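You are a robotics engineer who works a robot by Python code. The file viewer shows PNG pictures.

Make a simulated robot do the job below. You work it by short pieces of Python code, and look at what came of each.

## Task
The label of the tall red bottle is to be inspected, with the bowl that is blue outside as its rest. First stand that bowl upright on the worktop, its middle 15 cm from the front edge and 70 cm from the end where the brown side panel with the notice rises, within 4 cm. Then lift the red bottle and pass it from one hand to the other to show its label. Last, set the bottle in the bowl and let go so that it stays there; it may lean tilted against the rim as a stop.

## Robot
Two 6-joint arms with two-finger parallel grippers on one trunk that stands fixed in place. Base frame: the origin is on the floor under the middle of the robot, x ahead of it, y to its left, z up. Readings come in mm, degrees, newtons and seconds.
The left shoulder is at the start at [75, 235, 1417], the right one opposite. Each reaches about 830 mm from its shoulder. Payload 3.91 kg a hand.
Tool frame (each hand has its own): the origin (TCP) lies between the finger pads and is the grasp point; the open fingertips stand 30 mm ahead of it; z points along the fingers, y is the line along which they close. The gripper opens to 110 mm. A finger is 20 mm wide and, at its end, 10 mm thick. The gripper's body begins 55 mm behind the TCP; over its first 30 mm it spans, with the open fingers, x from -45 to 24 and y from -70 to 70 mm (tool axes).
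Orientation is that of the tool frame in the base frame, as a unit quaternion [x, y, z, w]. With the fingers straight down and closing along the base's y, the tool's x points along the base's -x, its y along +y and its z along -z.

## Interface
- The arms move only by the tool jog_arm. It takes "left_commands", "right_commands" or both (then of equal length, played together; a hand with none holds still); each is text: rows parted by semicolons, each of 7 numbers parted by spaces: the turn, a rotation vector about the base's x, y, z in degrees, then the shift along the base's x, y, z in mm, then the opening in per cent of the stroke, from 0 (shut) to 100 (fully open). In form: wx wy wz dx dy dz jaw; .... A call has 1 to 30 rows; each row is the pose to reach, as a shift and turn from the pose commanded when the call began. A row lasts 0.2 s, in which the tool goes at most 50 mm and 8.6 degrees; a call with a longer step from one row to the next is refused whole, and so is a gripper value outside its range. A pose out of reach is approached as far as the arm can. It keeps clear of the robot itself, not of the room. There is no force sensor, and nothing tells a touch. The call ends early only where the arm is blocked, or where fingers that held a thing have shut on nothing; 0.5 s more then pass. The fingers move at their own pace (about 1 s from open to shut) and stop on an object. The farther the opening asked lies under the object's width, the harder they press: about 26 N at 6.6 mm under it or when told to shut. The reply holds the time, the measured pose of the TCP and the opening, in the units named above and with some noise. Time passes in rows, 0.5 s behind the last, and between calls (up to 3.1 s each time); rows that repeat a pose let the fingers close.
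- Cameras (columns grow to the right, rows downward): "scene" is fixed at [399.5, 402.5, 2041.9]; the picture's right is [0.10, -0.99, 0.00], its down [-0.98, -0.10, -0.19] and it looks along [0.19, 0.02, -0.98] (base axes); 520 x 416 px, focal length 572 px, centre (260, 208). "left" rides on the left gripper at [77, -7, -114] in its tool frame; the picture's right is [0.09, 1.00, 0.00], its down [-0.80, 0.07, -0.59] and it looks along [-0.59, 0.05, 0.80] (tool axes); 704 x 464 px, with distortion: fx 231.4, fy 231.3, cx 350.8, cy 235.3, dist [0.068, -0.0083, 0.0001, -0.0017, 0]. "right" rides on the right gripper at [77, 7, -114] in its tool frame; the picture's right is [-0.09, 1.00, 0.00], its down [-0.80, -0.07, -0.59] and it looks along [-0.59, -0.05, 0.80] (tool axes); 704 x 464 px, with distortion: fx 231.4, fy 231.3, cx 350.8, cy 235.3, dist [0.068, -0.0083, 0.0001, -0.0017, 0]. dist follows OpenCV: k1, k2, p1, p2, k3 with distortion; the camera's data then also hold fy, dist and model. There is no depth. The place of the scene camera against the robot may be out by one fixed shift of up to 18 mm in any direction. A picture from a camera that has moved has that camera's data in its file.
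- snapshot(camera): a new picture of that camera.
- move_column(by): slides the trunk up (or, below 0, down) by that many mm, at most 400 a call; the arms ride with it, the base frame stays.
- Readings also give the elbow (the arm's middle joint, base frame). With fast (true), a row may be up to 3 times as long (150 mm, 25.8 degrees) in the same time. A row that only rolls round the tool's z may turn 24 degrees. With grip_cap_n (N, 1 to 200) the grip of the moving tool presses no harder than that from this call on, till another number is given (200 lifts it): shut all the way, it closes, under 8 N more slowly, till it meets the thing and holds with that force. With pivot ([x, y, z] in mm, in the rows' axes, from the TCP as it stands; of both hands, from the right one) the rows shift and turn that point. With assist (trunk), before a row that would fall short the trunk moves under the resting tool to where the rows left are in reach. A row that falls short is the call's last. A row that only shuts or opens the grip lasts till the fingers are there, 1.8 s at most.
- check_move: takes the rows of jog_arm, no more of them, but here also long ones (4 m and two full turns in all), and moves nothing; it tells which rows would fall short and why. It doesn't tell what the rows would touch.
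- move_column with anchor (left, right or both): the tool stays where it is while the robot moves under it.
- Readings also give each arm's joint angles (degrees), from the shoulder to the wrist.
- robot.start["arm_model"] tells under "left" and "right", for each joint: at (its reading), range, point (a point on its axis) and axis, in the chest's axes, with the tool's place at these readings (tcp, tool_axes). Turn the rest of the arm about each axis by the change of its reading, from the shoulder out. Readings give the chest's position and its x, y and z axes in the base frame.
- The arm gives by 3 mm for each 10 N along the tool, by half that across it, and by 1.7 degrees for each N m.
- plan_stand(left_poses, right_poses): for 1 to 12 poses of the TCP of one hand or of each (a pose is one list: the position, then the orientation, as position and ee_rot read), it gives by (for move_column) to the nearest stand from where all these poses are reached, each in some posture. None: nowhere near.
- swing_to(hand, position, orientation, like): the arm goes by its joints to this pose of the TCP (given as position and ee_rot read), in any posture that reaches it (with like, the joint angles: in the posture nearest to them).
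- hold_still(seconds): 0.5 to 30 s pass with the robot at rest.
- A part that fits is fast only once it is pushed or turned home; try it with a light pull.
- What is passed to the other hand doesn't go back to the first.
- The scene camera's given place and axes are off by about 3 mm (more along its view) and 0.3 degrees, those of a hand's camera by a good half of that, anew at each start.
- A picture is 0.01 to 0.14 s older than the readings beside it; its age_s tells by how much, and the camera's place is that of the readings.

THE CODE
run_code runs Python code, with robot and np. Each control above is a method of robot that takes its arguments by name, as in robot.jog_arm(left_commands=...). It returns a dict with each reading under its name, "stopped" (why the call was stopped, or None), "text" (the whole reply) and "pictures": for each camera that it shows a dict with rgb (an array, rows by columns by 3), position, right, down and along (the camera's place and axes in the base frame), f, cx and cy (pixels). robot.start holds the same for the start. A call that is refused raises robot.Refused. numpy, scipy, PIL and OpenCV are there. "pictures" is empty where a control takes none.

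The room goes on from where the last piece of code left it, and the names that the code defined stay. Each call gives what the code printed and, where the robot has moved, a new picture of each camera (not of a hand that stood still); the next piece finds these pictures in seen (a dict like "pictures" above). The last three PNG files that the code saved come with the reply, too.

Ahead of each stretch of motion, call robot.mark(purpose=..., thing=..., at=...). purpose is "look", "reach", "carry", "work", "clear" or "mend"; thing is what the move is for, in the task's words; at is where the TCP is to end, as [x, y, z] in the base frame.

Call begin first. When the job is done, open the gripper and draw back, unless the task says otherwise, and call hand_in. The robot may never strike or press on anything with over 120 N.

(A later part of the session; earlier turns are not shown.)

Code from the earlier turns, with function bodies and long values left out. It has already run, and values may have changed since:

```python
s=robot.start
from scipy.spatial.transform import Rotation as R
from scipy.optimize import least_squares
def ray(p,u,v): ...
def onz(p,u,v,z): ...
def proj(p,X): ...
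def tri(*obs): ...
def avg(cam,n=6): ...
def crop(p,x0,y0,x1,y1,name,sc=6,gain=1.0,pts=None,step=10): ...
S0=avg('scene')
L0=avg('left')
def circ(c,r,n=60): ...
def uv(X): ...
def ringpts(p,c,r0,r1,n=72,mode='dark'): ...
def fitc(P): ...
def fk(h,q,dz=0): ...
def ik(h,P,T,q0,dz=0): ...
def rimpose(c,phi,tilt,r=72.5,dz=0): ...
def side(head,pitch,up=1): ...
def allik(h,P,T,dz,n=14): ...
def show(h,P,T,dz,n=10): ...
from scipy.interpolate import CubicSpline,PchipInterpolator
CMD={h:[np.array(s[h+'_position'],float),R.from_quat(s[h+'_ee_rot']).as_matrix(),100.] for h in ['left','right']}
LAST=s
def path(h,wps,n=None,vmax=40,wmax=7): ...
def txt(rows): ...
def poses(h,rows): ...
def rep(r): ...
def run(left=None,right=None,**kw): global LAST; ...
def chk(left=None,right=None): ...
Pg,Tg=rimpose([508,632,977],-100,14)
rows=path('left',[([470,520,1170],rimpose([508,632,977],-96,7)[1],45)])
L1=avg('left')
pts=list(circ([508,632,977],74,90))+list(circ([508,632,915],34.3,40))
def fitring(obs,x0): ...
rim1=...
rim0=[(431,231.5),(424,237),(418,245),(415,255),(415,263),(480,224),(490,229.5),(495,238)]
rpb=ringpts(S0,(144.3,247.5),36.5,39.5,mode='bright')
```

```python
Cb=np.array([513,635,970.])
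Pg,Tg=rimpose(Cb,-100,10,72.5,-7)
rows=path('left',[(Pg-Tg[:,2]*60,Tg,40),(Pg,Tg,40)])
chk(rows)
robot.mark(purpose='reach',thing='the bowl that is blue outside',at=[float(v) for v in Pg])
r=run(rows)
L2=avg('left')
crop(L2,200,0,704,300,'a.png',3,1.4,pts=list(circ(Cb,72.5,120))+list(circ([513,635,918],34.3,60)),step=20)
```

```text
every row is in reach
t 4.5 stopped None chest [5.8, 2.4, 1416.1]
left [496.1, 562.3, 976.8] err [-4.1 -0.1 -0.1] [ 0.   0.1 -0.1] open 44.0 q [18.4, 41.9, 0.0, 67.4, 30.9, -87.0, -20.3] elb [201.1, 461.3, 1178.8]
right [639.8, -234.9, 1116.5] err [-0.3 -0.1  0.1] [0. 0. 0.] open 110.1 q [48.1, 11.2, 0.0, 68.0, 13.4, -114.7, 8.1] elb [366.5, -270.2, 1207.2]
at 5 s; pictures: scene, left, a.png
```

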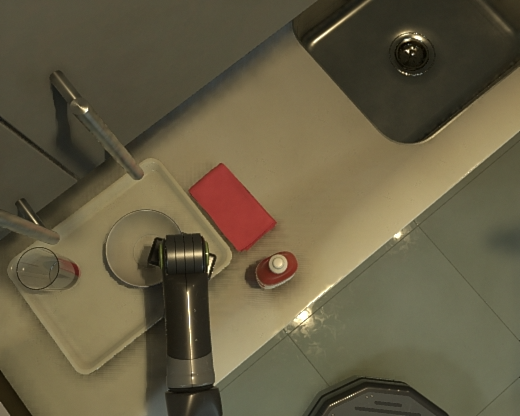

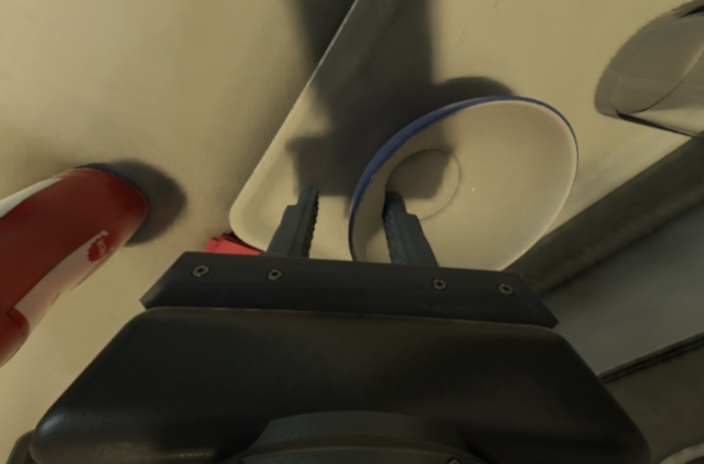

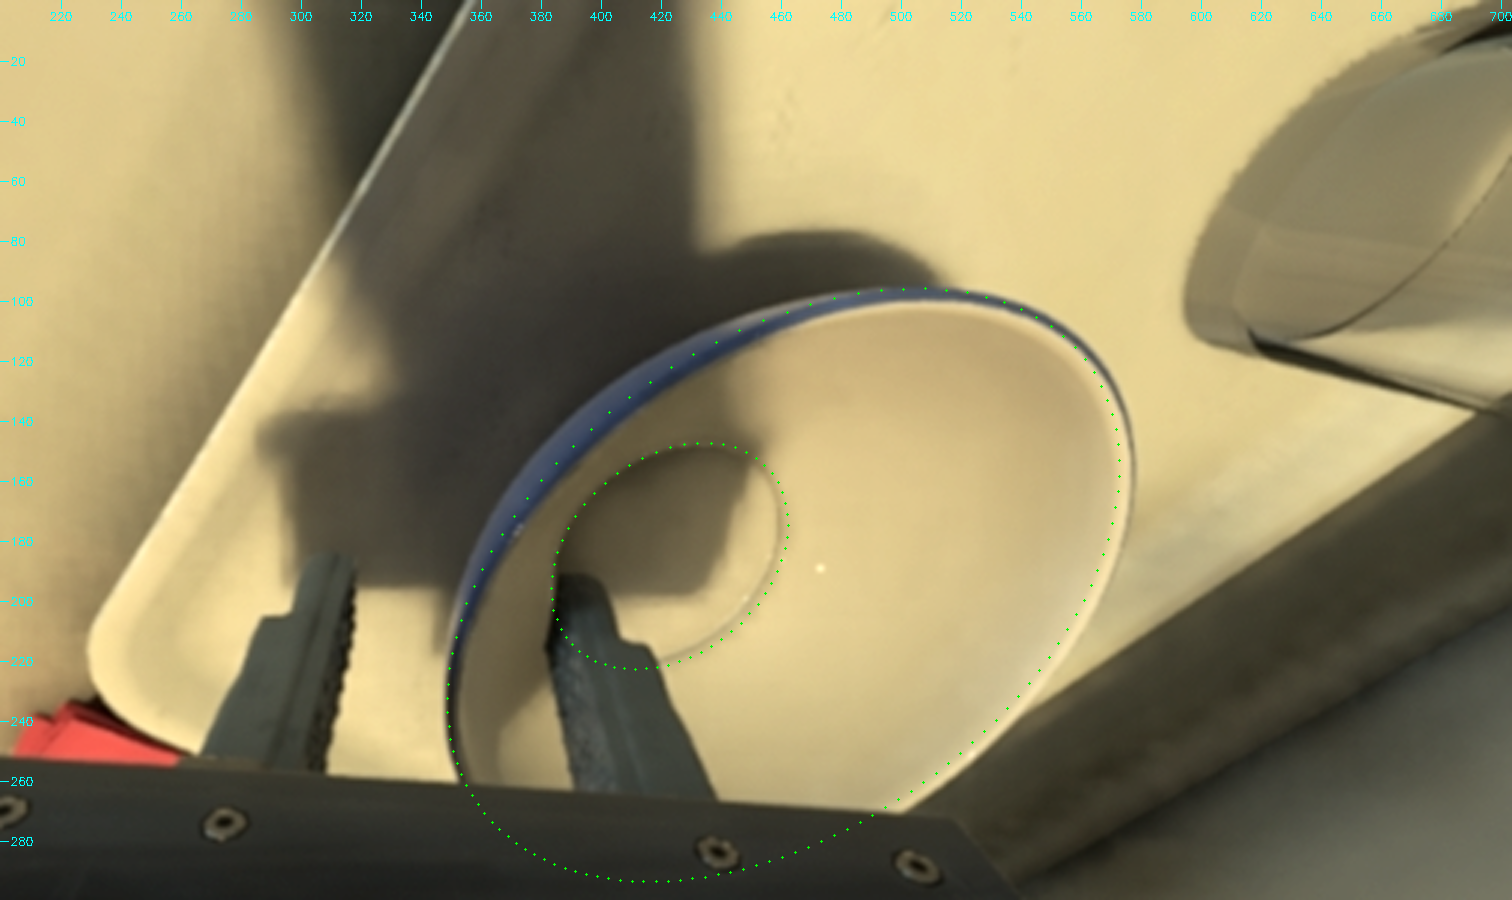

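```python
c3=lambda L,x0,y0,sc:[(x0+a/sc-.5,y0+b/sc-.5) for a,b in L]
rim2=c3([(920,304),(1020,318),(1085,365),(1125,450),(1118,550),(1075,650),(1010,728),(930,792),(840,315),(770,338),(680,386),(590,460),(520,545),(470,640),(456,720),(462,770)],200,0,3)
well2=c3([(690,445),(755,462),(780,520),(762,585),(720,632),(665,660),(620,470),(575,520),(556,570)],200,0,3)
well1=c3([(430,712),(540,678),(620,590),(650,470),(610,365),(500,325),(380,365),(300,460),(272,560),(320,665)],350,95,9)
print(fitring([(L1,rim1),(L0,rim0),(L2,rim2)],[508,632,977,73]))
print(fitring([(L1,rim1),(L2,rim2)],[508,632,977,73]))
print(fitring([(L1,well1),(L2,well2)],[512,634,917,34]))
print('tray corner',tri((L2,229.5,217),(L1,300.5,161),(L0,366,233)))
crop(L2,0,130,260,390,'a.png',4,1.5,step=20)
crop(L2,370,130,490,240,'b.png',9,1.4)
```

```text
(array([513.3, 634.8, 973.8,  71.4]), 1.22)
(array([512. , 633.6, 975.5,  70.4]), 1.1)
(array([512. , 634. , 917.8,  33.2]), 0.53)
tray corner (array([516.2, 472.8, 913.3]), [3.2, 0.4, 3.3])
at 5 s; pictures: a.png, b.png
```

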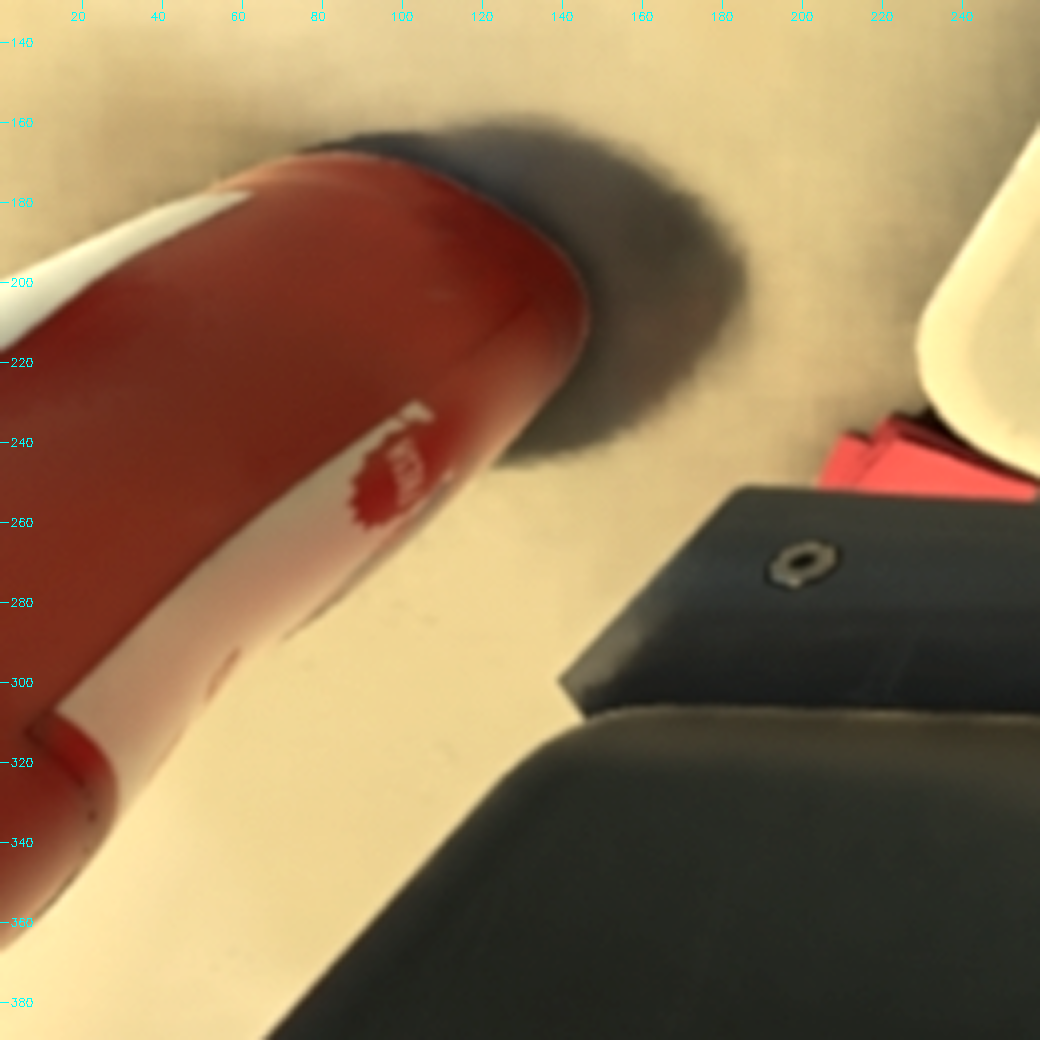

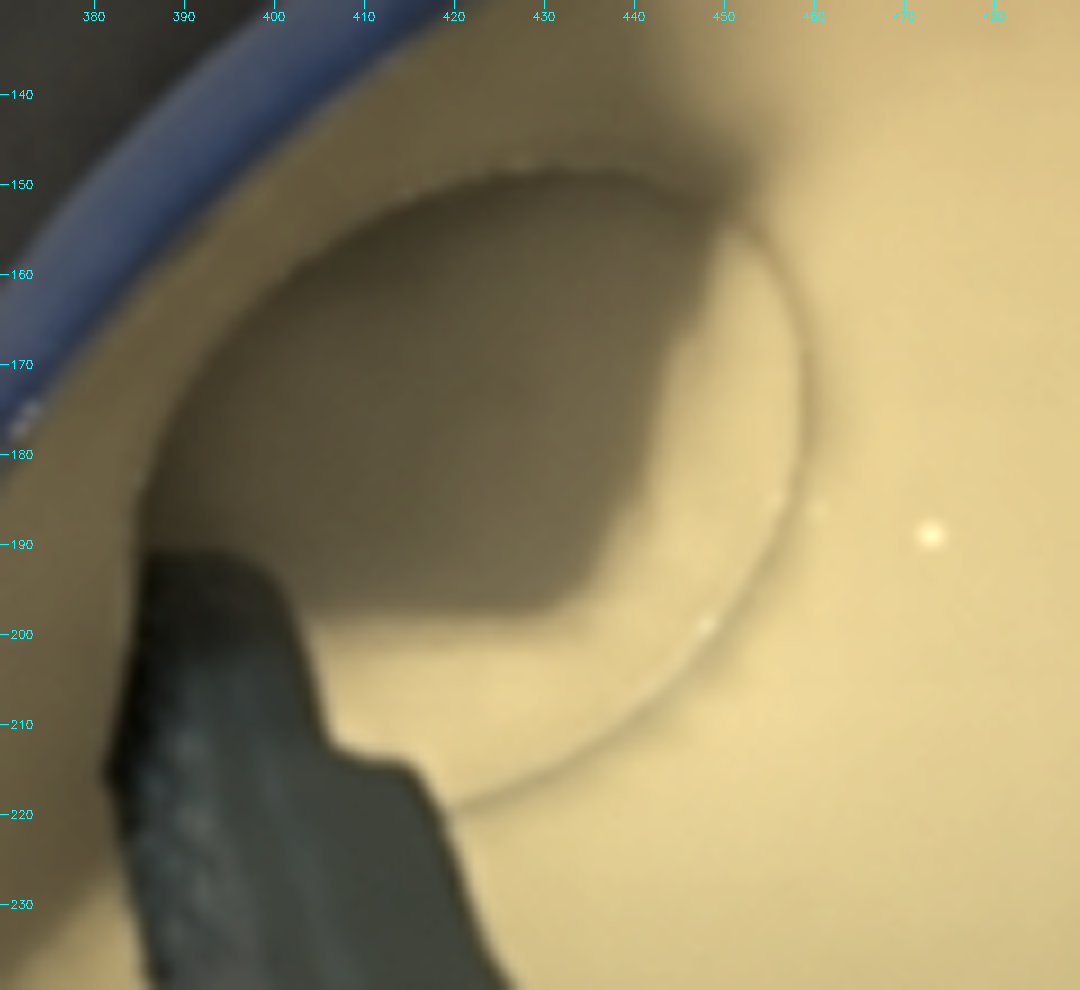

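```python
rows=np.array([[0,0,0,3,1,1.5,25],[0,0,0,4,1.5,2,12],[0,0,0,4,1.5,2,0]])
r=run(rows)
L3=avg('left')
Cb=np.array([513,634.5,974.])
crop(L3,300,60,620,300,'a.png',4,1.4,pts=list(circ(Cb,71.3,120))+list(circ([512,634,917.8],33.2,60)),step=20)
```

```text
t 5.5 stopped None chest [6.9, 1.7, 1415.8]
left [500.0, 565.0, 981.7] err [-4.2  1.1  2.8] [ 0.1 -0.4 -0.3] open 6.7 q [18.9, 42.2, 0.0, 67.1, 30.8, -86.9, -20.6] elb [204.9, 461.5, 1180.9]
right [639.9, -235.2, 1116.5] err [-0.2 -0.4  0.1] [0. 0. 0.] open 110.1 q [48.1, 11.1, 0.0, 68.0, 13.4, -114.7, 8.1] elb [366.5, -270.2, 1207.2]
at 6 s; pictures: scene, left, a.png
```

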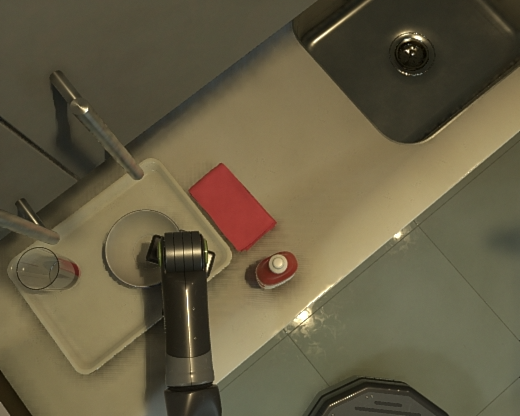

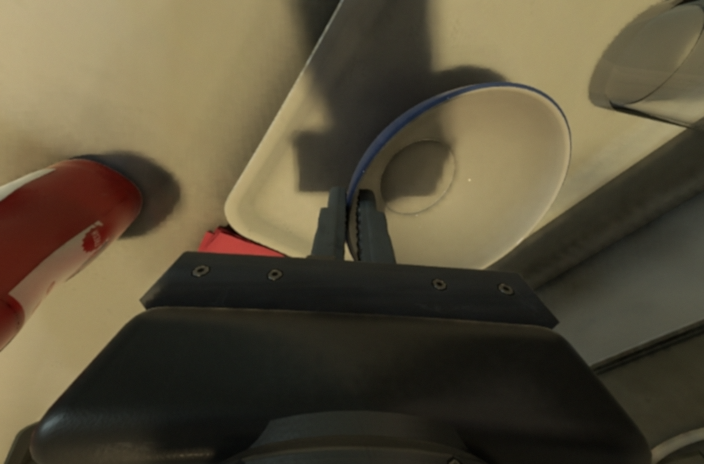

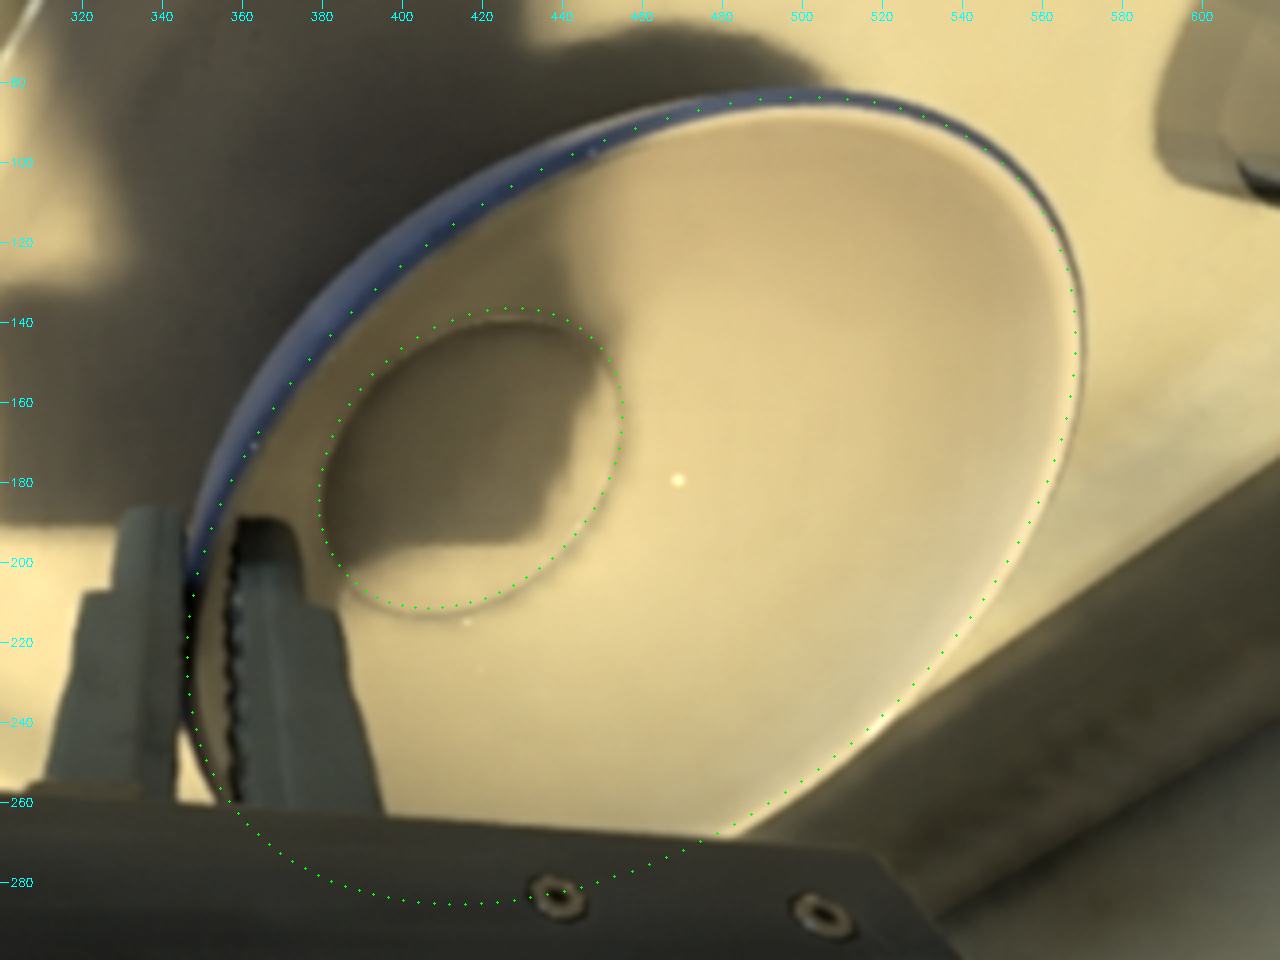

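```python
BOT=np.array([495,385.])
def Rz(a): return R.from_euler('z',a,degrees=True).as_matrix()
off=CMD['left'][0]-Cb;Th=CMD['left'][1].copy()
def bowlpose(c,yaw): return (np.array(c,float)+Rz(yaw)@off,Rz(yaw)@Th,0)
def dbot(X):
    X=np.atleast_2d(X);zs=np.array([910,940,970,1000,1030,1060,1085,1110]);rs=np.array([42,42,42,40,40,32,20,17])
    C=np.c_[np.tile(BOT,(len(zs),1)),zs]
    return (np.linalg.norm(X[:,None]-C[None],axis=2)-rs).min()
def handpts(P,T):
    g=[[x,y,z] for x in(-45,24) for y in(-75,0,75) for z in(-55,-85,-120)]+[[x,y,z] for x in(60,100) for y in(-30,30) for z in(-95,-140)]
    return P+np.array(g)@T.T
wps=[bowlpose([516,634,1025],0),bowlpose([570,600,1052],-2),bowlpose([660,490,1052],-8),bowlpose([680,370,1045],-16),bowlpose([652,301,1000],-20)]
rows=path('left',wps,vmax=38)
q=np.array(LAST['left_joint angles'])
for P,T in poses('left',rows):
    q,e,m=ik('left',P,T,q);pts=fk('left',q)[2]
    fore=np.linspace(pts[2],pts[4],12);c=P-T@Th.T@off
    print(P,q,round(e),'fore',round(dbot(fore)-42),'hand',round(dbot(handpts(P,T))),'bowl',round(dbot(circ(c,74))))
chk(rows);
```

```text
[504.2 563.9 985.8] [ 21.2  41.6   0.   64.4  30.  -87.4 -21.4] 0 fore 96 hand 56 bowl 135
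[ 504.7  563.8 1002. ] [ 21.2  42.8   0.   66.8  31.1 -89.8 -20.6] 0 fore 104 hand 58 bowl 136
[ 506.3  563.6 1024. ] [ 21.7  44.3   0.   69.5  32.4 -92.8 -19.6] 0 fore 115 hand 64 bowl 136
[ 518.9  557.1 1043.2] [ 24.2  44.2   0.   70.   32.  -95.5 -19.6] 0 fore 118 hand 67 bowl 131
[ 551.3  535.7 1056.1] [ 29.9  40.9   0.   66.6  27.9 -97.4 -21.1] 0 fore 104 hand 52 bowl 118
[ 576.9  513.5 1056.9] [ 34.1  37.3   0.   62.9  24.  -97.3 -22.3] 0 fore 87 hand 44 bowl 107
[ 603.   487.5 1056.9] [ 38.2  33.5   0.   58.6  20.1 -96.5 -23.3] 0 fore 72 hand 47 bowl 99
[ 625.6  458.6 1056.9] [ 41.8  29.8   0.   54.9  16.6 -95.7 -23.8] 0 fore 63 hand 53 bowl 93
[ 639.9  428.3 1056.9] [ 43.9  26.5   0.   53.7  13.9 -95.7 -23.8] 0 fore 61 hand 41 bowl 86
[ 645.3  396.  1056.5] [ 44.1  23.2   0.   55.4  11.7 -96.9 -23.6] 0 fore 60 hand 37 bowl 76
[ 649.3  360.2 1054.9] [ 44.3  19.5   0.   57.1   9.1 -98.  -23.7] 0 fore 66 hand 46 bowl 71
[ 651.6  324.8 1052.1] [ 44.5  15.8   0.   58.3   6.4 -98.6 -23.9] 0 fore 78 hand 65 bowl 71
[ 651.1  293.9 1047.4] [ 44.3  12.4   0.   59.2   3.9 -98.9 -24.1] 0 fore 91 hand 71 bowl 73
[ 641.6  268.3 1033.3] [ 42.2   9.2   0.   61.4   1.4 -98.7 -24.1] 0 fore 100 hand 73 bowl 71
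[ 630.4  251.1 1018.6] [ 39.9   6.8   0.   63.4  -0.7 -98.3 -24.2] 0 fore 108 hand 75 bowl 68
[ 622.7  241.4 1008.8] [ 38.4   5.3   0.   64.6  -1.9 -97.8 -24.3] 0 fore 113 hand 74 bowl 65
[ 619.6  237.7 1004.9] [ 37.8   4.7   0.   65.   -2.5 -97.6 -24.3] 0 fore 115 hand 74 bowl 64
every row is in reach
at 6 s; pictures: scene
```

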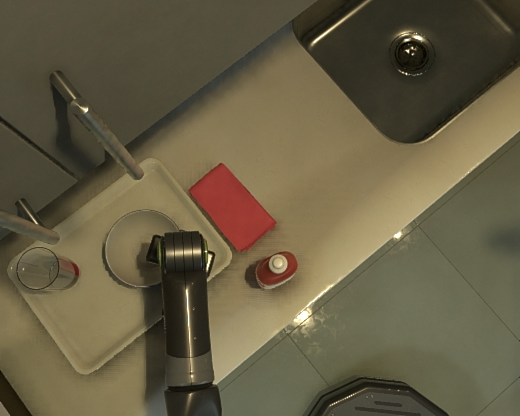

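```python
robot.mark(purpose='carry',thing='the bowl that is blue outside',at=[619.6,237.7,976])
r=run(rows)
L4=avg('left');S4=avg('scene')
crop(L4,300,60,620,300,'a.png',4,1.2,step=20)
```

```text
t 7.6 stopped stopped in row 9 (left hand): the held thing left the tool; the commanded pose is now the measured one chest [9.5, 0.7, 1416.1]
left [626.1, 450.7, 1058.7] err [  6.5 213.   53.8] [ 0.3 -0.  13.7] open 0.2 q [40.0, 29.7, 0.0, 59.8, 16.7, -98.0, -22.8] elb [321.4, 384.8, 1203.8]
right [641.8, -235.0, 1115.5] err [ 1.7 -0.2 -0.9] [0. 0. 0.] open 110.1 q [48.0, 11.1, 0.0, 68.3, 13.3, -114.9, 8.1] elb [366.5, -270.2, 1207.2]
t: 7.6
left_position: [626.1, 450.7, 1058.7]
left_ee_rot: [0.141, 0.986, 0.089, 0.012]
left_opening: 0.2
left_joint angles: [40.0, 29.7, 0.0, 59.8, 16.7, -98.0, -22.8]
left_elbow: [321.4, 384.8, 1203.8]
right_position: [641.8, -235.0, 1115.5]
right_ee_rot: [-0.001, 1.0, -0.001, -0.001]
right_opening: 110.1
right_joint angles: [48.0, 11.1, 0.0, 68.3, 13.3, -114.9, 8.1]
right_elbow: [366.5, -270.2, 1207.2]
left joints allow a turn about the tool's z of: [140.0, -190.0]
trunk travel left (down, up): [-911.0, 29.0]
chest position: [9.5, 0.7, 1416.1]
chest axes: [[1.0, 0.0, -0.0058], [0.0, 1.0, 0.0], [0.0058, 0.0, 1.0]]
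stopped in row 9 (left hand): the held thing left the tool; the commanded pose is now the measured one
at 8 s; pictures: scene, left, a.png
```

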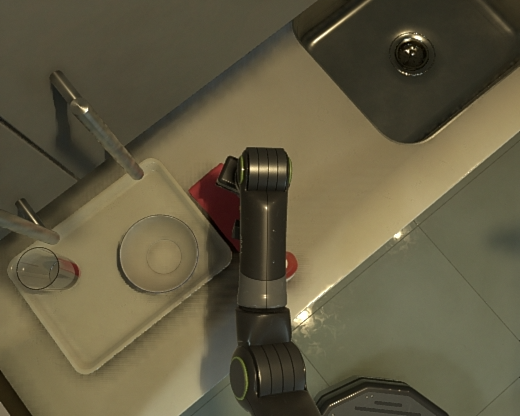

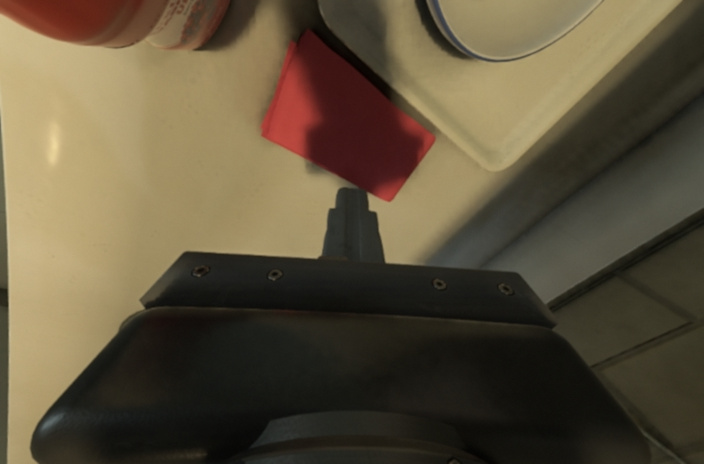

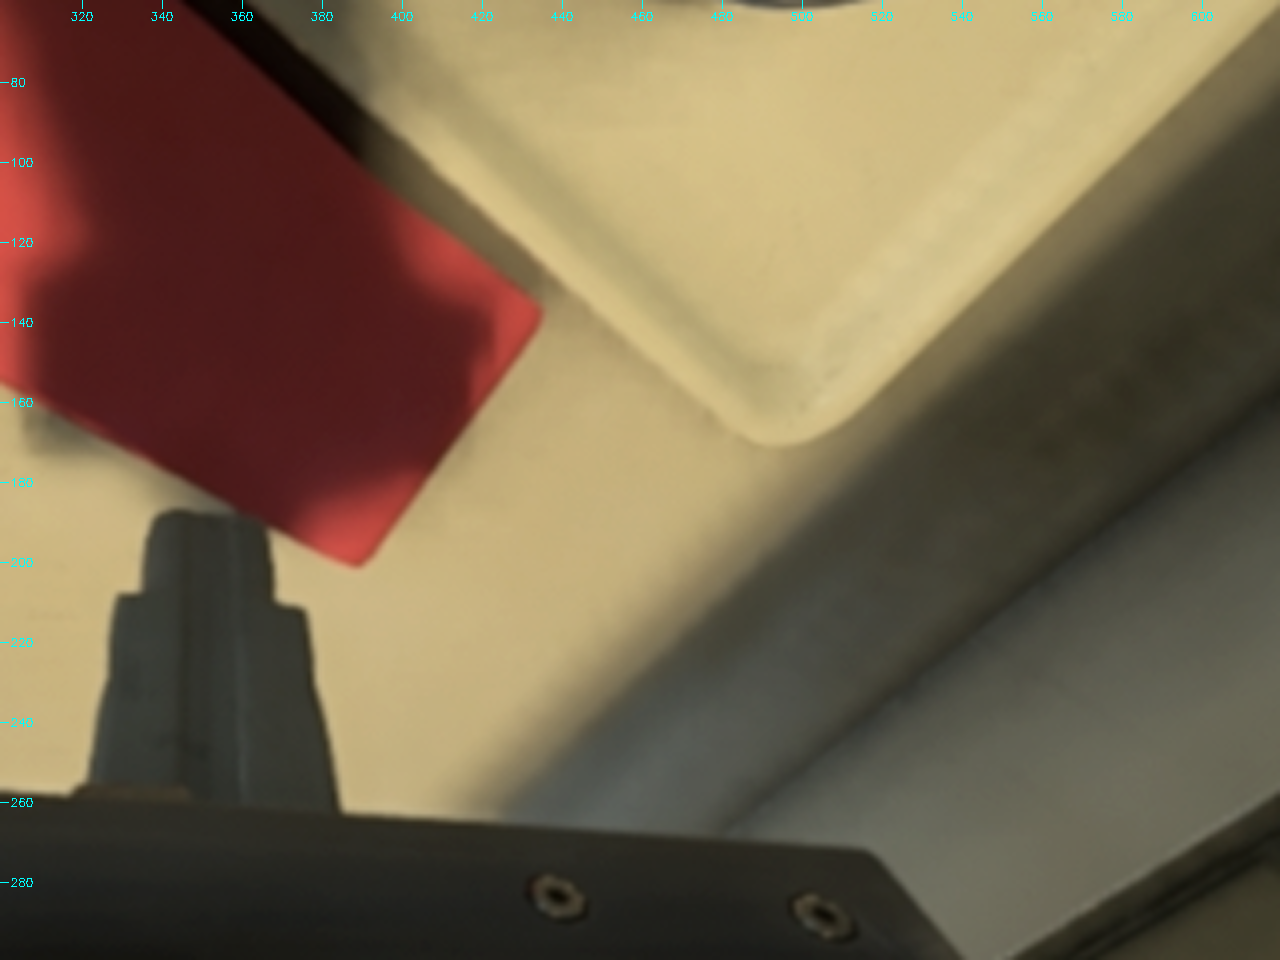

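```python
def sync(h,jaw=None):
    CMD[h]=[np.array(LAST[h+'_position'],float),R.from_quat(LAST[h+'_ee_rot']).as_matrix(),CMD[h][2] if jaw is None else jaw]
sync('left');
rp4=ringpts(S4,(158.5,254),36.5,39.8,mode='bright')
c4=fitc(np.array([onz(S4,*q,974) for q in rp4]));c0=fitc(np.array([onz(S0,*q,974) for q in rpb]))
print(c4,c0,c4-c0)
Cb2=Cb+np.r_[(c4-c0)[:2],0];print(Cb2)
sil2=c3([(449,620),(462,570),(490,505),(535,445),(600,390),(670,345),(745,316),(820,296),(900,288),(1000,297)],200,0,3)
sil0=c3([(290,348),(240,395),(190,460),(155,530),(135,610)],400,190,10)
zs=np.arange(974,915,-5.)
def env(p,L,c): return np.min([[np.linalg.norm((onz(p,*q,z)-c)[:2]) for z in zs] for q in L],0)
print(zs);print(env(L2,sil2,Cb+[1.5,0,0]));print(env(L0,sil0,Cb+[2,1,0]))
crop(L4,380,0,640,100,'a.png',5,1.3,pts=circ(Cb2,71.3,120),step=20)
crop(S4,0,140,320,416,'b.png',4,1.4,step=20)
crop(L4,0,0,280,100,'c.png',5,1.3,step=20)
print('cloth',tri((L1,362.5,221.5),(L4,435,138)),tri((L1,334,250),(L4,389.5,201)),tri((L1,262.5,205.5),(L4,262,133)))
```

```text
[501.6 604.1  71.3] [508.9 632.3  71.4] [ -7.3 -28.2  -0.1]
[505.7 606.3 974. ]
[974. 969. 964. 959. 954. 949. 944. 939. 934. 929. 924. 919.]
[74.3 74.1 73.1 71.6 70.2 68.9 66.8 64.8 62.7 60.7 58.7 56.7]
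[79.6 77.3 75.2 73.4 71.7 70.2 67.9 65.4 62.5 59.3 56.  52.6]
cloth (array([643.6, 574.1, 910.5]), [1.0, 1.0]) (array([705. , 513.4, 916.9]), [1.0, 1.0]) (array([597.8, 391.9, 898.4]), [0.2, 0.2])
at 8 s; pictures: a.png, b.png, c.png
```

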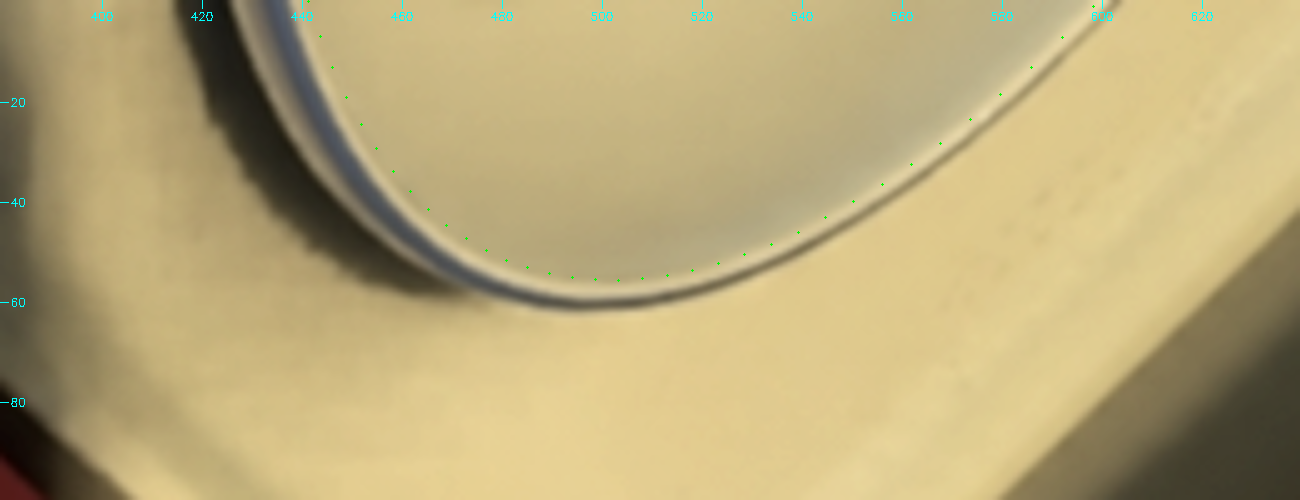

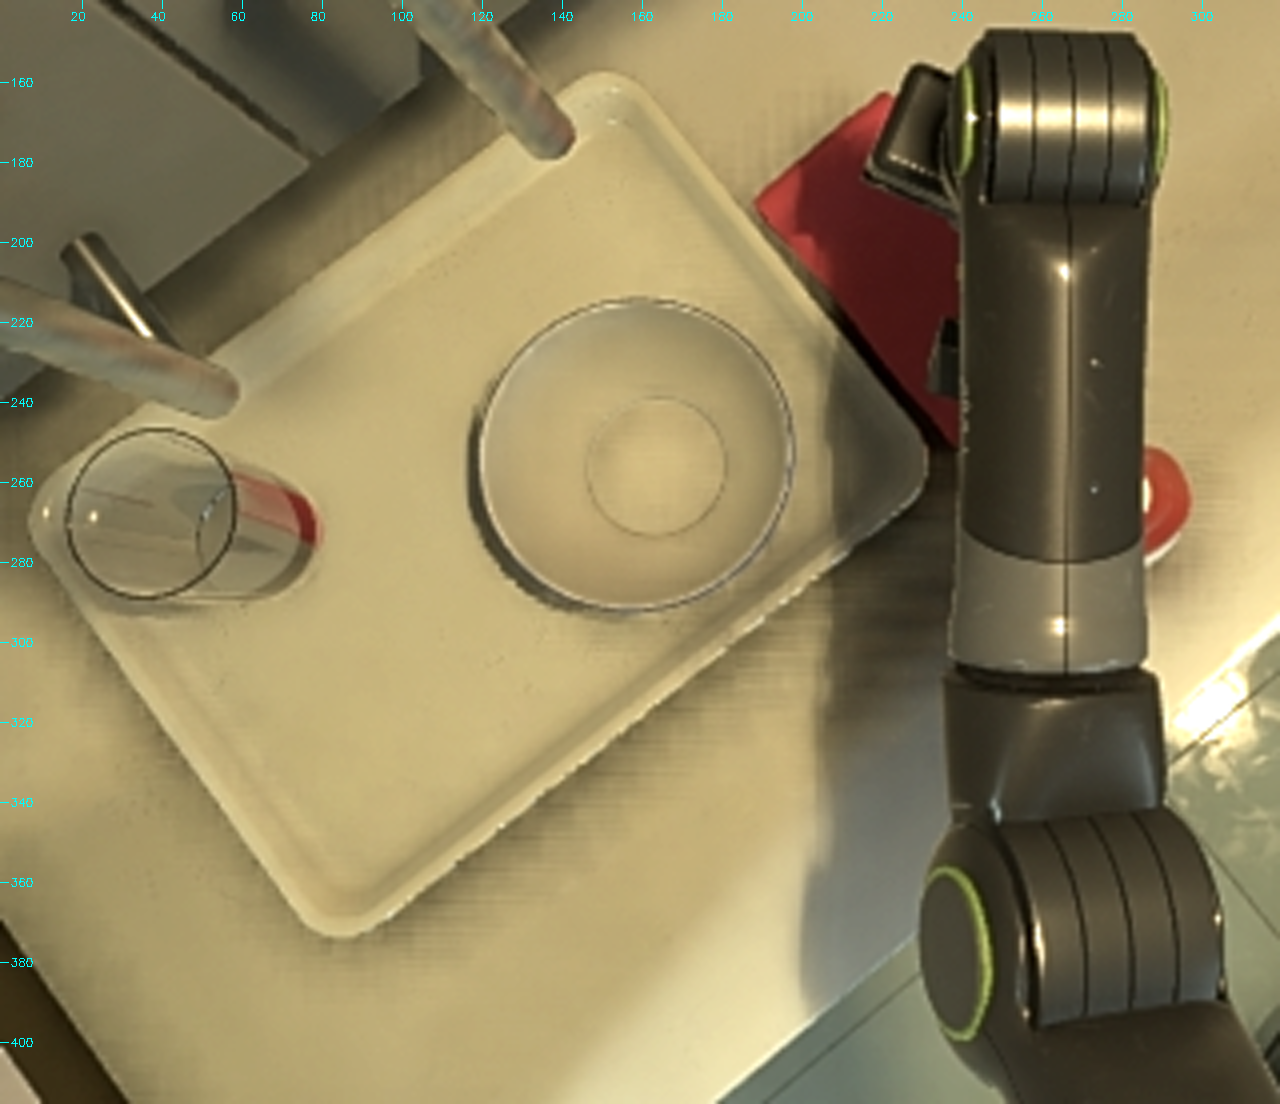

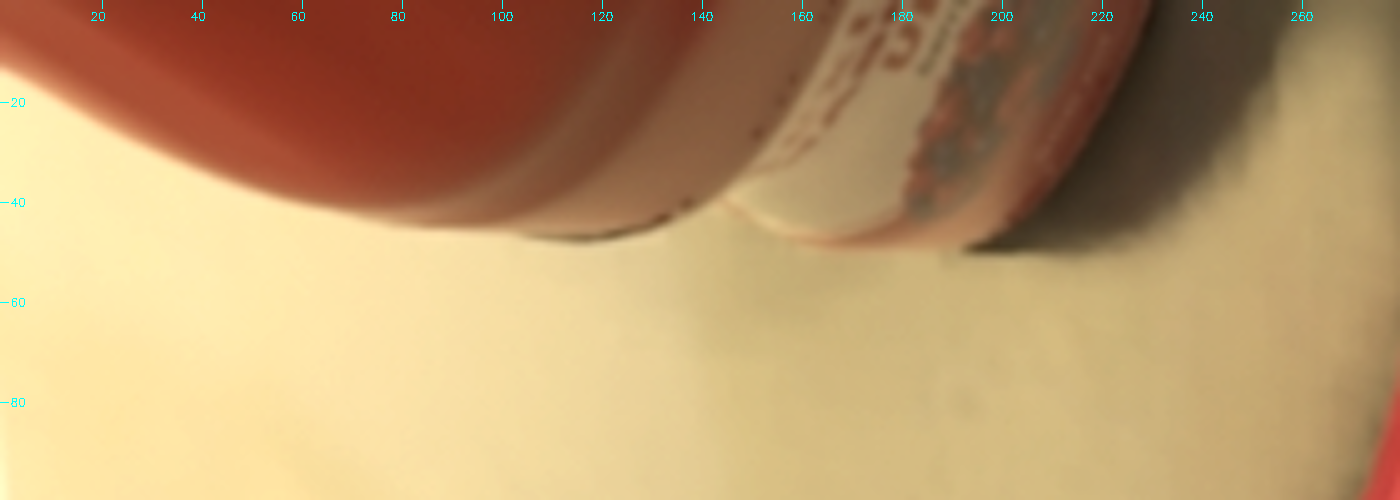

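```python
def handpts(P,T):
    g=[[x,y,z] for x in(-27,27) for y in(-63,0,63) for z in(-55,-85,-120)]+[[-47,y,z] for y in(-20,20) for z in(-55,-120)]+[[x,y,z] for x in(60,100) for y in(-30,30) for z in(-95,-140)]
    return P+np.array(g)@T.T
def audit(h,rows,q,dz=0,verbose=True):
    out=[]
    for P,T in poses(h,rows):
        q,e,m=ik(h,P,T,q,dz);pts=fk(h,q,dz)[2]
        fore=np.linspace(pts[2],pts[4],12)
        out.append((e,m,dbot(fore)-42,dbot(handpts(P,T))))
        if verbose:print(P,q,round(e),'fore',round(out[-1][2]),'hand',round(out[-1][3]),'elb',pts[2])
    return np.array(out),q
Cb2=np.array([507.5,605.5,974])
keep=list(CMD['left'])
for phi in [-100,-115,-125,-135]:
    CMD['left']=list(keep)
    Pg,Tg=rimpose(Cb2,phi,16,72.5,7)
    rows=path('left',[(Pg-Tg[:,2]*75+[10,8,10],Tg,36),(Pg-Tg[:,2]*40,Tg,36),(Pg,Tg,36)])
    a,q=audit('left',rows,LAST['left_joint angles'],verbose=False)
    CMD['left']=[Pg,Tg,0];off=Pg-Cb2;Th=Tg
    y=min(0,-120-phi)
    rows=path('left',[bowlpose([512,612,1020],0),bowlpose([590,590,1040],0),bowlpose([680,490,1040],y*.3),bowlpose([695,370,1030],y*.8),bowlpose([652,301,995],y)])
    b,q=audit('left',rows,q,verbose=False)
    print(phi,a.min(0),a[:,0].max(),b.min(0),b[:,0].max())
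CMD['left']=list(keep)
```

```text
-100 [ 0.  13.6 48.4 21.3] 8.329692182453044e-12 [ 0.  20.4 46.9 26.2] 5.1609148484603015e-12
-115 [ 0.  15.3 61.2 27.5] 5.970583538207427e-12 [ 0.  21.7 40.  30.5] 6.394611750141465e-13
-125 [ 0.  15.8 61.2 29.4] 2.1180804090149504e-12 [ 0.  21.8 37.1 25. ] 3.3002055913385815e-11
-135 [ 0.  16.2 61.5 28.1] 8.07679672548317e-12 [ 0.  22.2 33.7 24.2] 5.7462772737902484e-12
at 8 s; pictures: none, as the robot has not moved
```

```python
Pg,Tg=rimpose(Cb2,-120,16,72.5,7)
rows=path('left',[(np.array([570,515,1058.]),rimpose(Cb2,-111,12)[1],25),(Pg-Tg[:,2]*72+[18,10,5],Tg,36),(Pg-Tg[:,2]*40,Tg,36),(Pg,Tg,36)],vmax=34)
a,q=audit('left',rows,LAST['left_joint angles'])
chk(rows)
robot.mark(purpose='mend',thing='the bowl that is blue outside',at=[float(v) for v in Pg])
if a[:,3].min()>22:
    r=run(rows)
    L5=avg('left')
    crop(L5,280,40,640,300,'a.png',4,1.4,pts=list(circ(Cb2,71.3,120))+list(circ(Cb2-[0,0,56],33.2,60)),step=20)
```

```text
[ 622.6  457.3 1058.7] [ 41.1  29.8   0.   56.8  16.5 -96.5 -24.1] 0 fore 63 hand 53 elb [ 327.3  385.2 1210. ]
[ 611.9  474.8 1058.6] [ 39.2  31.9   0.   58.5  18.3 -96.4 -25.5] 0 fore 67 hand 54 elb [ 316.6  398.3 1208.1]
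[ 593.1  498.1 1058.4] [ 35.8  35.    0.   62.2  21.1 -96.4 -27.5] 0 fore 77 hand 51 elb [ 297.   417.7 1204. ]
[ 571.1  514.5 1058. ] [ 31.5  37.8   0.   67.3  24.  -96.7 -28.8] 0 fore 87 hand 53 elb [ 273.   435.7 1198.3]
[ 542.4  524.9 1056.1] [ 25.6  40.7   0.   74.7  27.  -96.6 -29.7] 0 fore 97 hand 50 elb [ 240.   454.1 1190.8]
[ 509.3  533.1 1051.1] [ 18.5  43.8   0.   82.5  30.  -95.1 -30.4] 0 fore 103 hand 43 elb [ 200.2  472.8 1186.2]
[ 483.4  537.1 1043.3] [ 13.   45.9   0.   87.5  31.9 -93.  -30.2] 0 fore 103 hand 48 elb [ 169.5  484.4 1185.2]
[ 469.3  535.6 1020.9] [  9.9  44.9   0.   87.9  30.9 -90.2 -30. ] 0 fore 91 hand 46 elb [ 153.7  481.1 1176.4]
[467.1 536.4 991.7] [  9.2  42.4   0.   84.4  28.5 -86.4 -31.6] 0 fore 76 hand 44 elb [ 151.1  470.  1164.9]
[470.  541.8 973.8] [  9.8  41.    0.   80.4  27.3 -83.3 -33.4] 0 fore 72 hand 43 elb [ 154.9  463.8 1160.4]
[472.2 544.4 967.3] [ 10.3  40.6   0.   78.5  26.8 -82.1 -34.1] 0 fore 71 hand 44 elb [ 157.9  461.4 1159.1]
every row is in reach
t 10.1 stopped None chest [5.6, 2.5, 1416.5]
left [468.3, 545.5, 966.5] err [-3.9  1.1 -0.8] [-0.1  0.  -0.1] open 39.9 q [8.7, 41.4, 0.0, 80.5, 27.7, -82.2, -33.3] elb [151.2, 459.9, 1158.3]
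right [641.3, -233.0, 1116.3] err [ 1.2  1.8 -0.1] [0. 0. 0.] open 110.1 q [48.1, 11.1, 0.0, 67.9, 13.4, -114.7, 8.1] elb [367.2, -270.4, 1206.3]
at 10 s; pictures: scene, left, a.png
```

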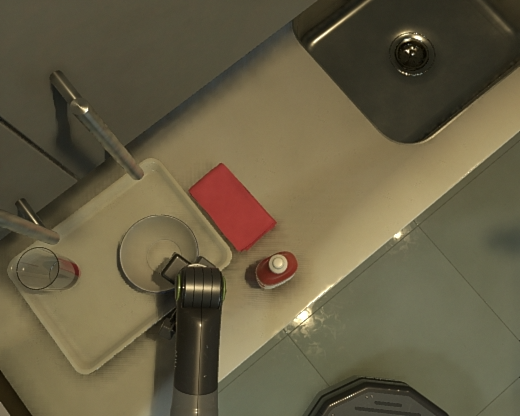

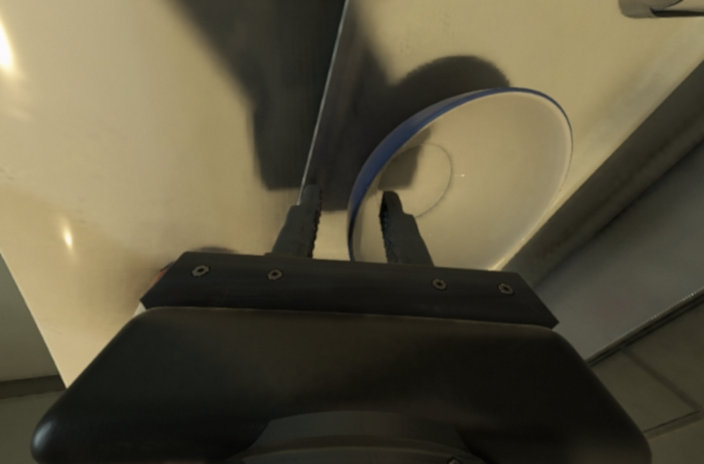

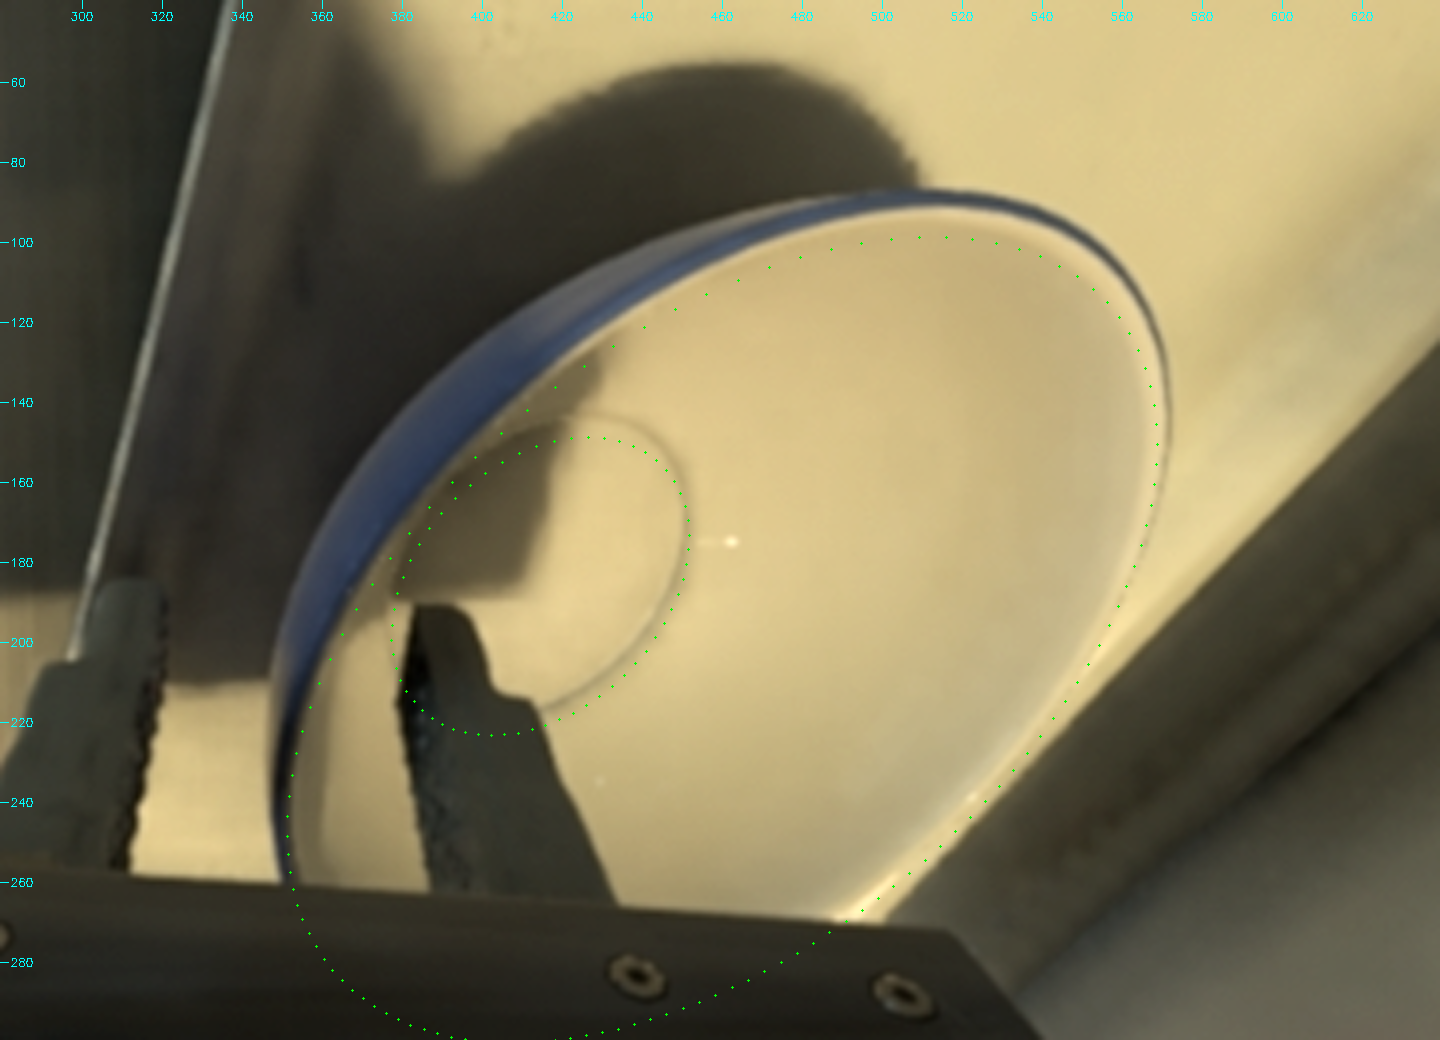

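```python
r=run(np.array([[0,0,0,0,0,0,0]]*3))
L6=avg('left')
crop(L6,280,40,640,300,'a.png',4,1.4,pts=list(circ([503,608,974],71.3,120))+list(circ([503,608,918],33.2,60)),step=20)
```

```text
t 11.5 stopped None chest [5.5, 2.0, 1416.5]
left [470.3, 545.1, 968.2] err [-1.9  0.7  0.9] [ 0.4 -0.1 -0.2] open 12.0 q [8.6, 41.4, 0.0, 80.9, 27.3, -82.1, -33.4] elb [151.4, 465.5, 1158.5]
right [641.2, -233.5, 1116.3] err [ 1.1  1.3 -0.1] [0. 0. 0.] open 110.1 q [48.1, 11.1, 0.0, 67.8, 13.3, -114.7, 8.1] elb [367.2, -270.4, 1206.3]
at 12 s; pictures: scene, left, a.png
```

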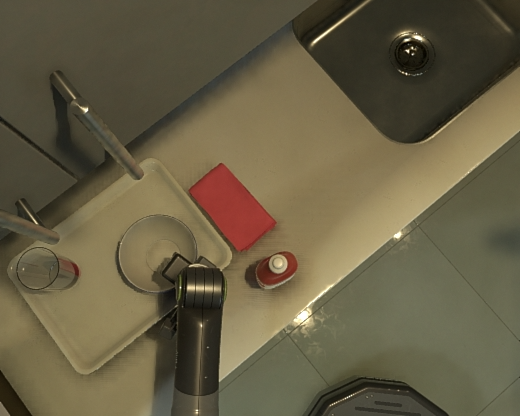

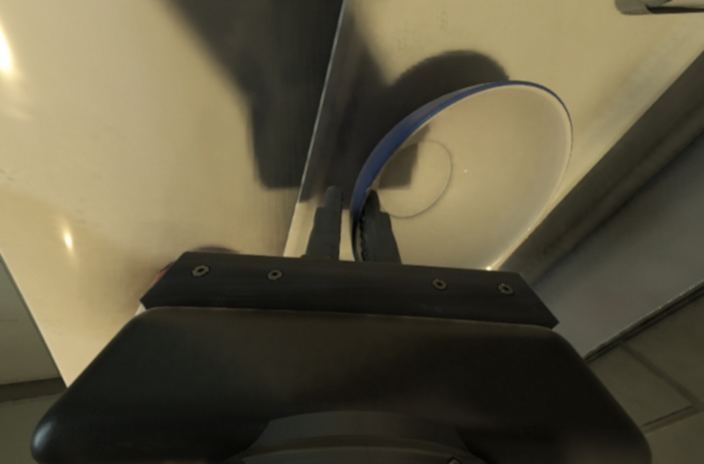

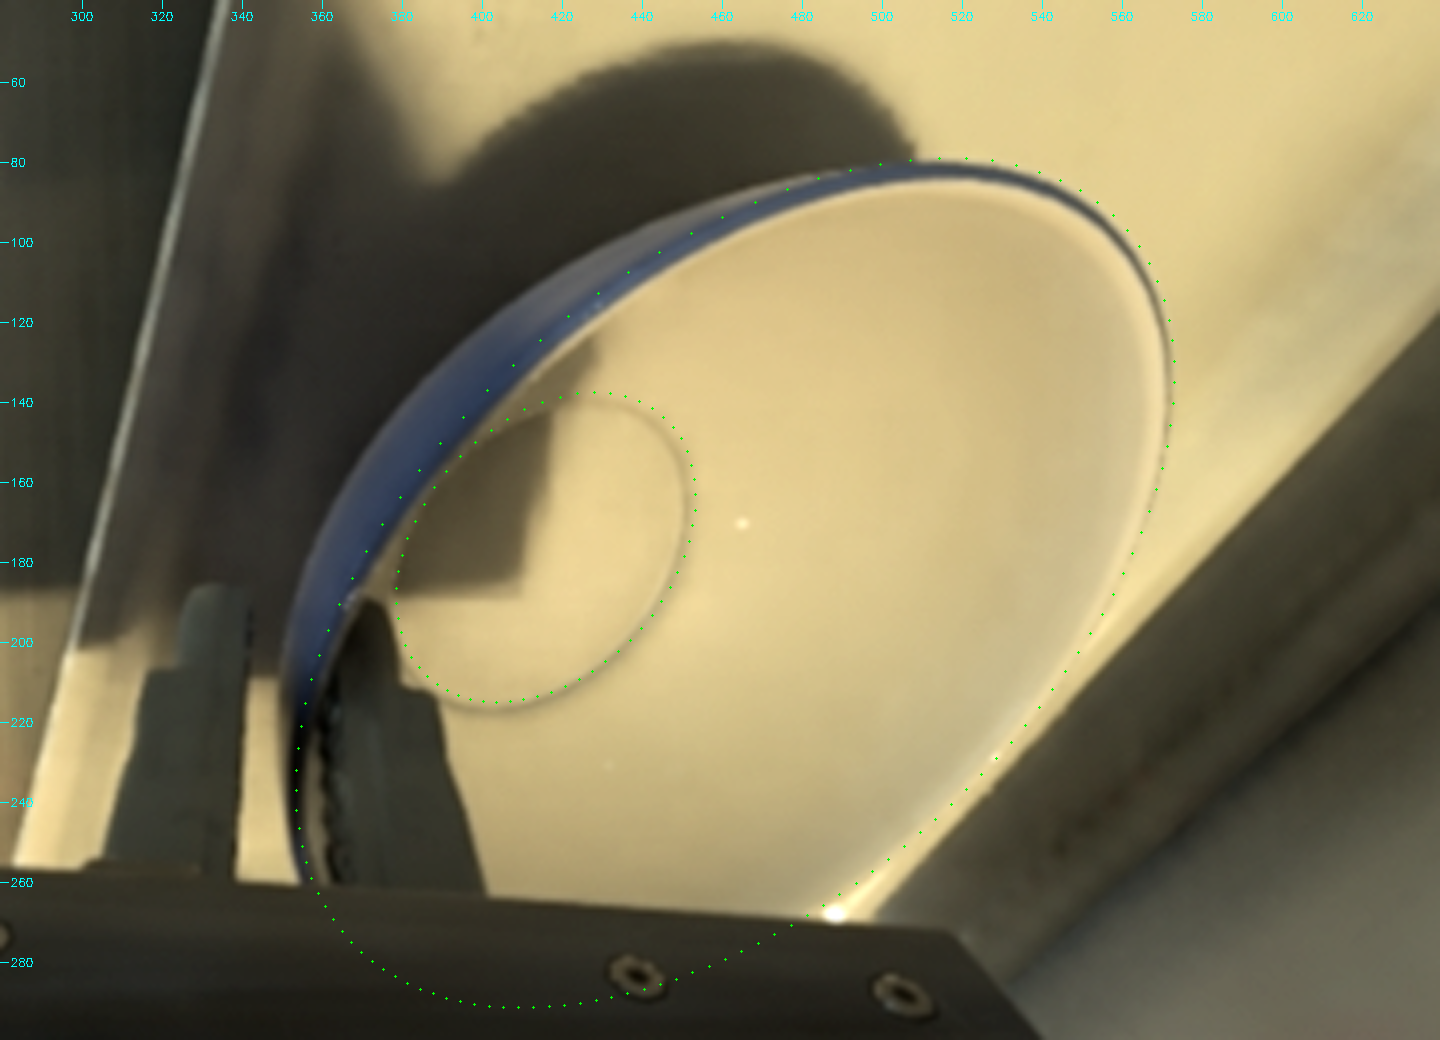

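```python
robot.mark(purpose='carry',thing='the bowl that is blue outside',at=[617,238,965])
r=run(np.array([[0,0,0,0,0,z,0] for z in [1,3,7,12,17,20]]))
L7=avg('left');S7=avg('scene')
crop(L7,280,40,640,300,'a.png',4,1.4,pts=list(circ([503,608,994],71.3,120))+list(circ([503,608,938],33.2,60)),step=20)
```

```text
t 13.3 stopped None chest [6.5, 2.9, 1416.3]
left [471.1, 543.6, 986.6] err [-1.1 -0.8 -0.7] [-0.4  0.1  0. ] open 11.8 q [8.8, 43.3, 0.0, 83.5, 29.6, -85.1, -32.1] elb [150.5, 474.7, 1169.8]
right [641.3, -233.1, 1116.3] err [ 1.2  1.7 -0.1] [-0.1 -0.   0. ] open 110.1 q [48.1, 11.2, 0.0, 67.9, 13.4, -114.7, 8.1] elb [366.3, -270.2, 1206.9]
at 13 s; pictures: scene, left, a.png
```

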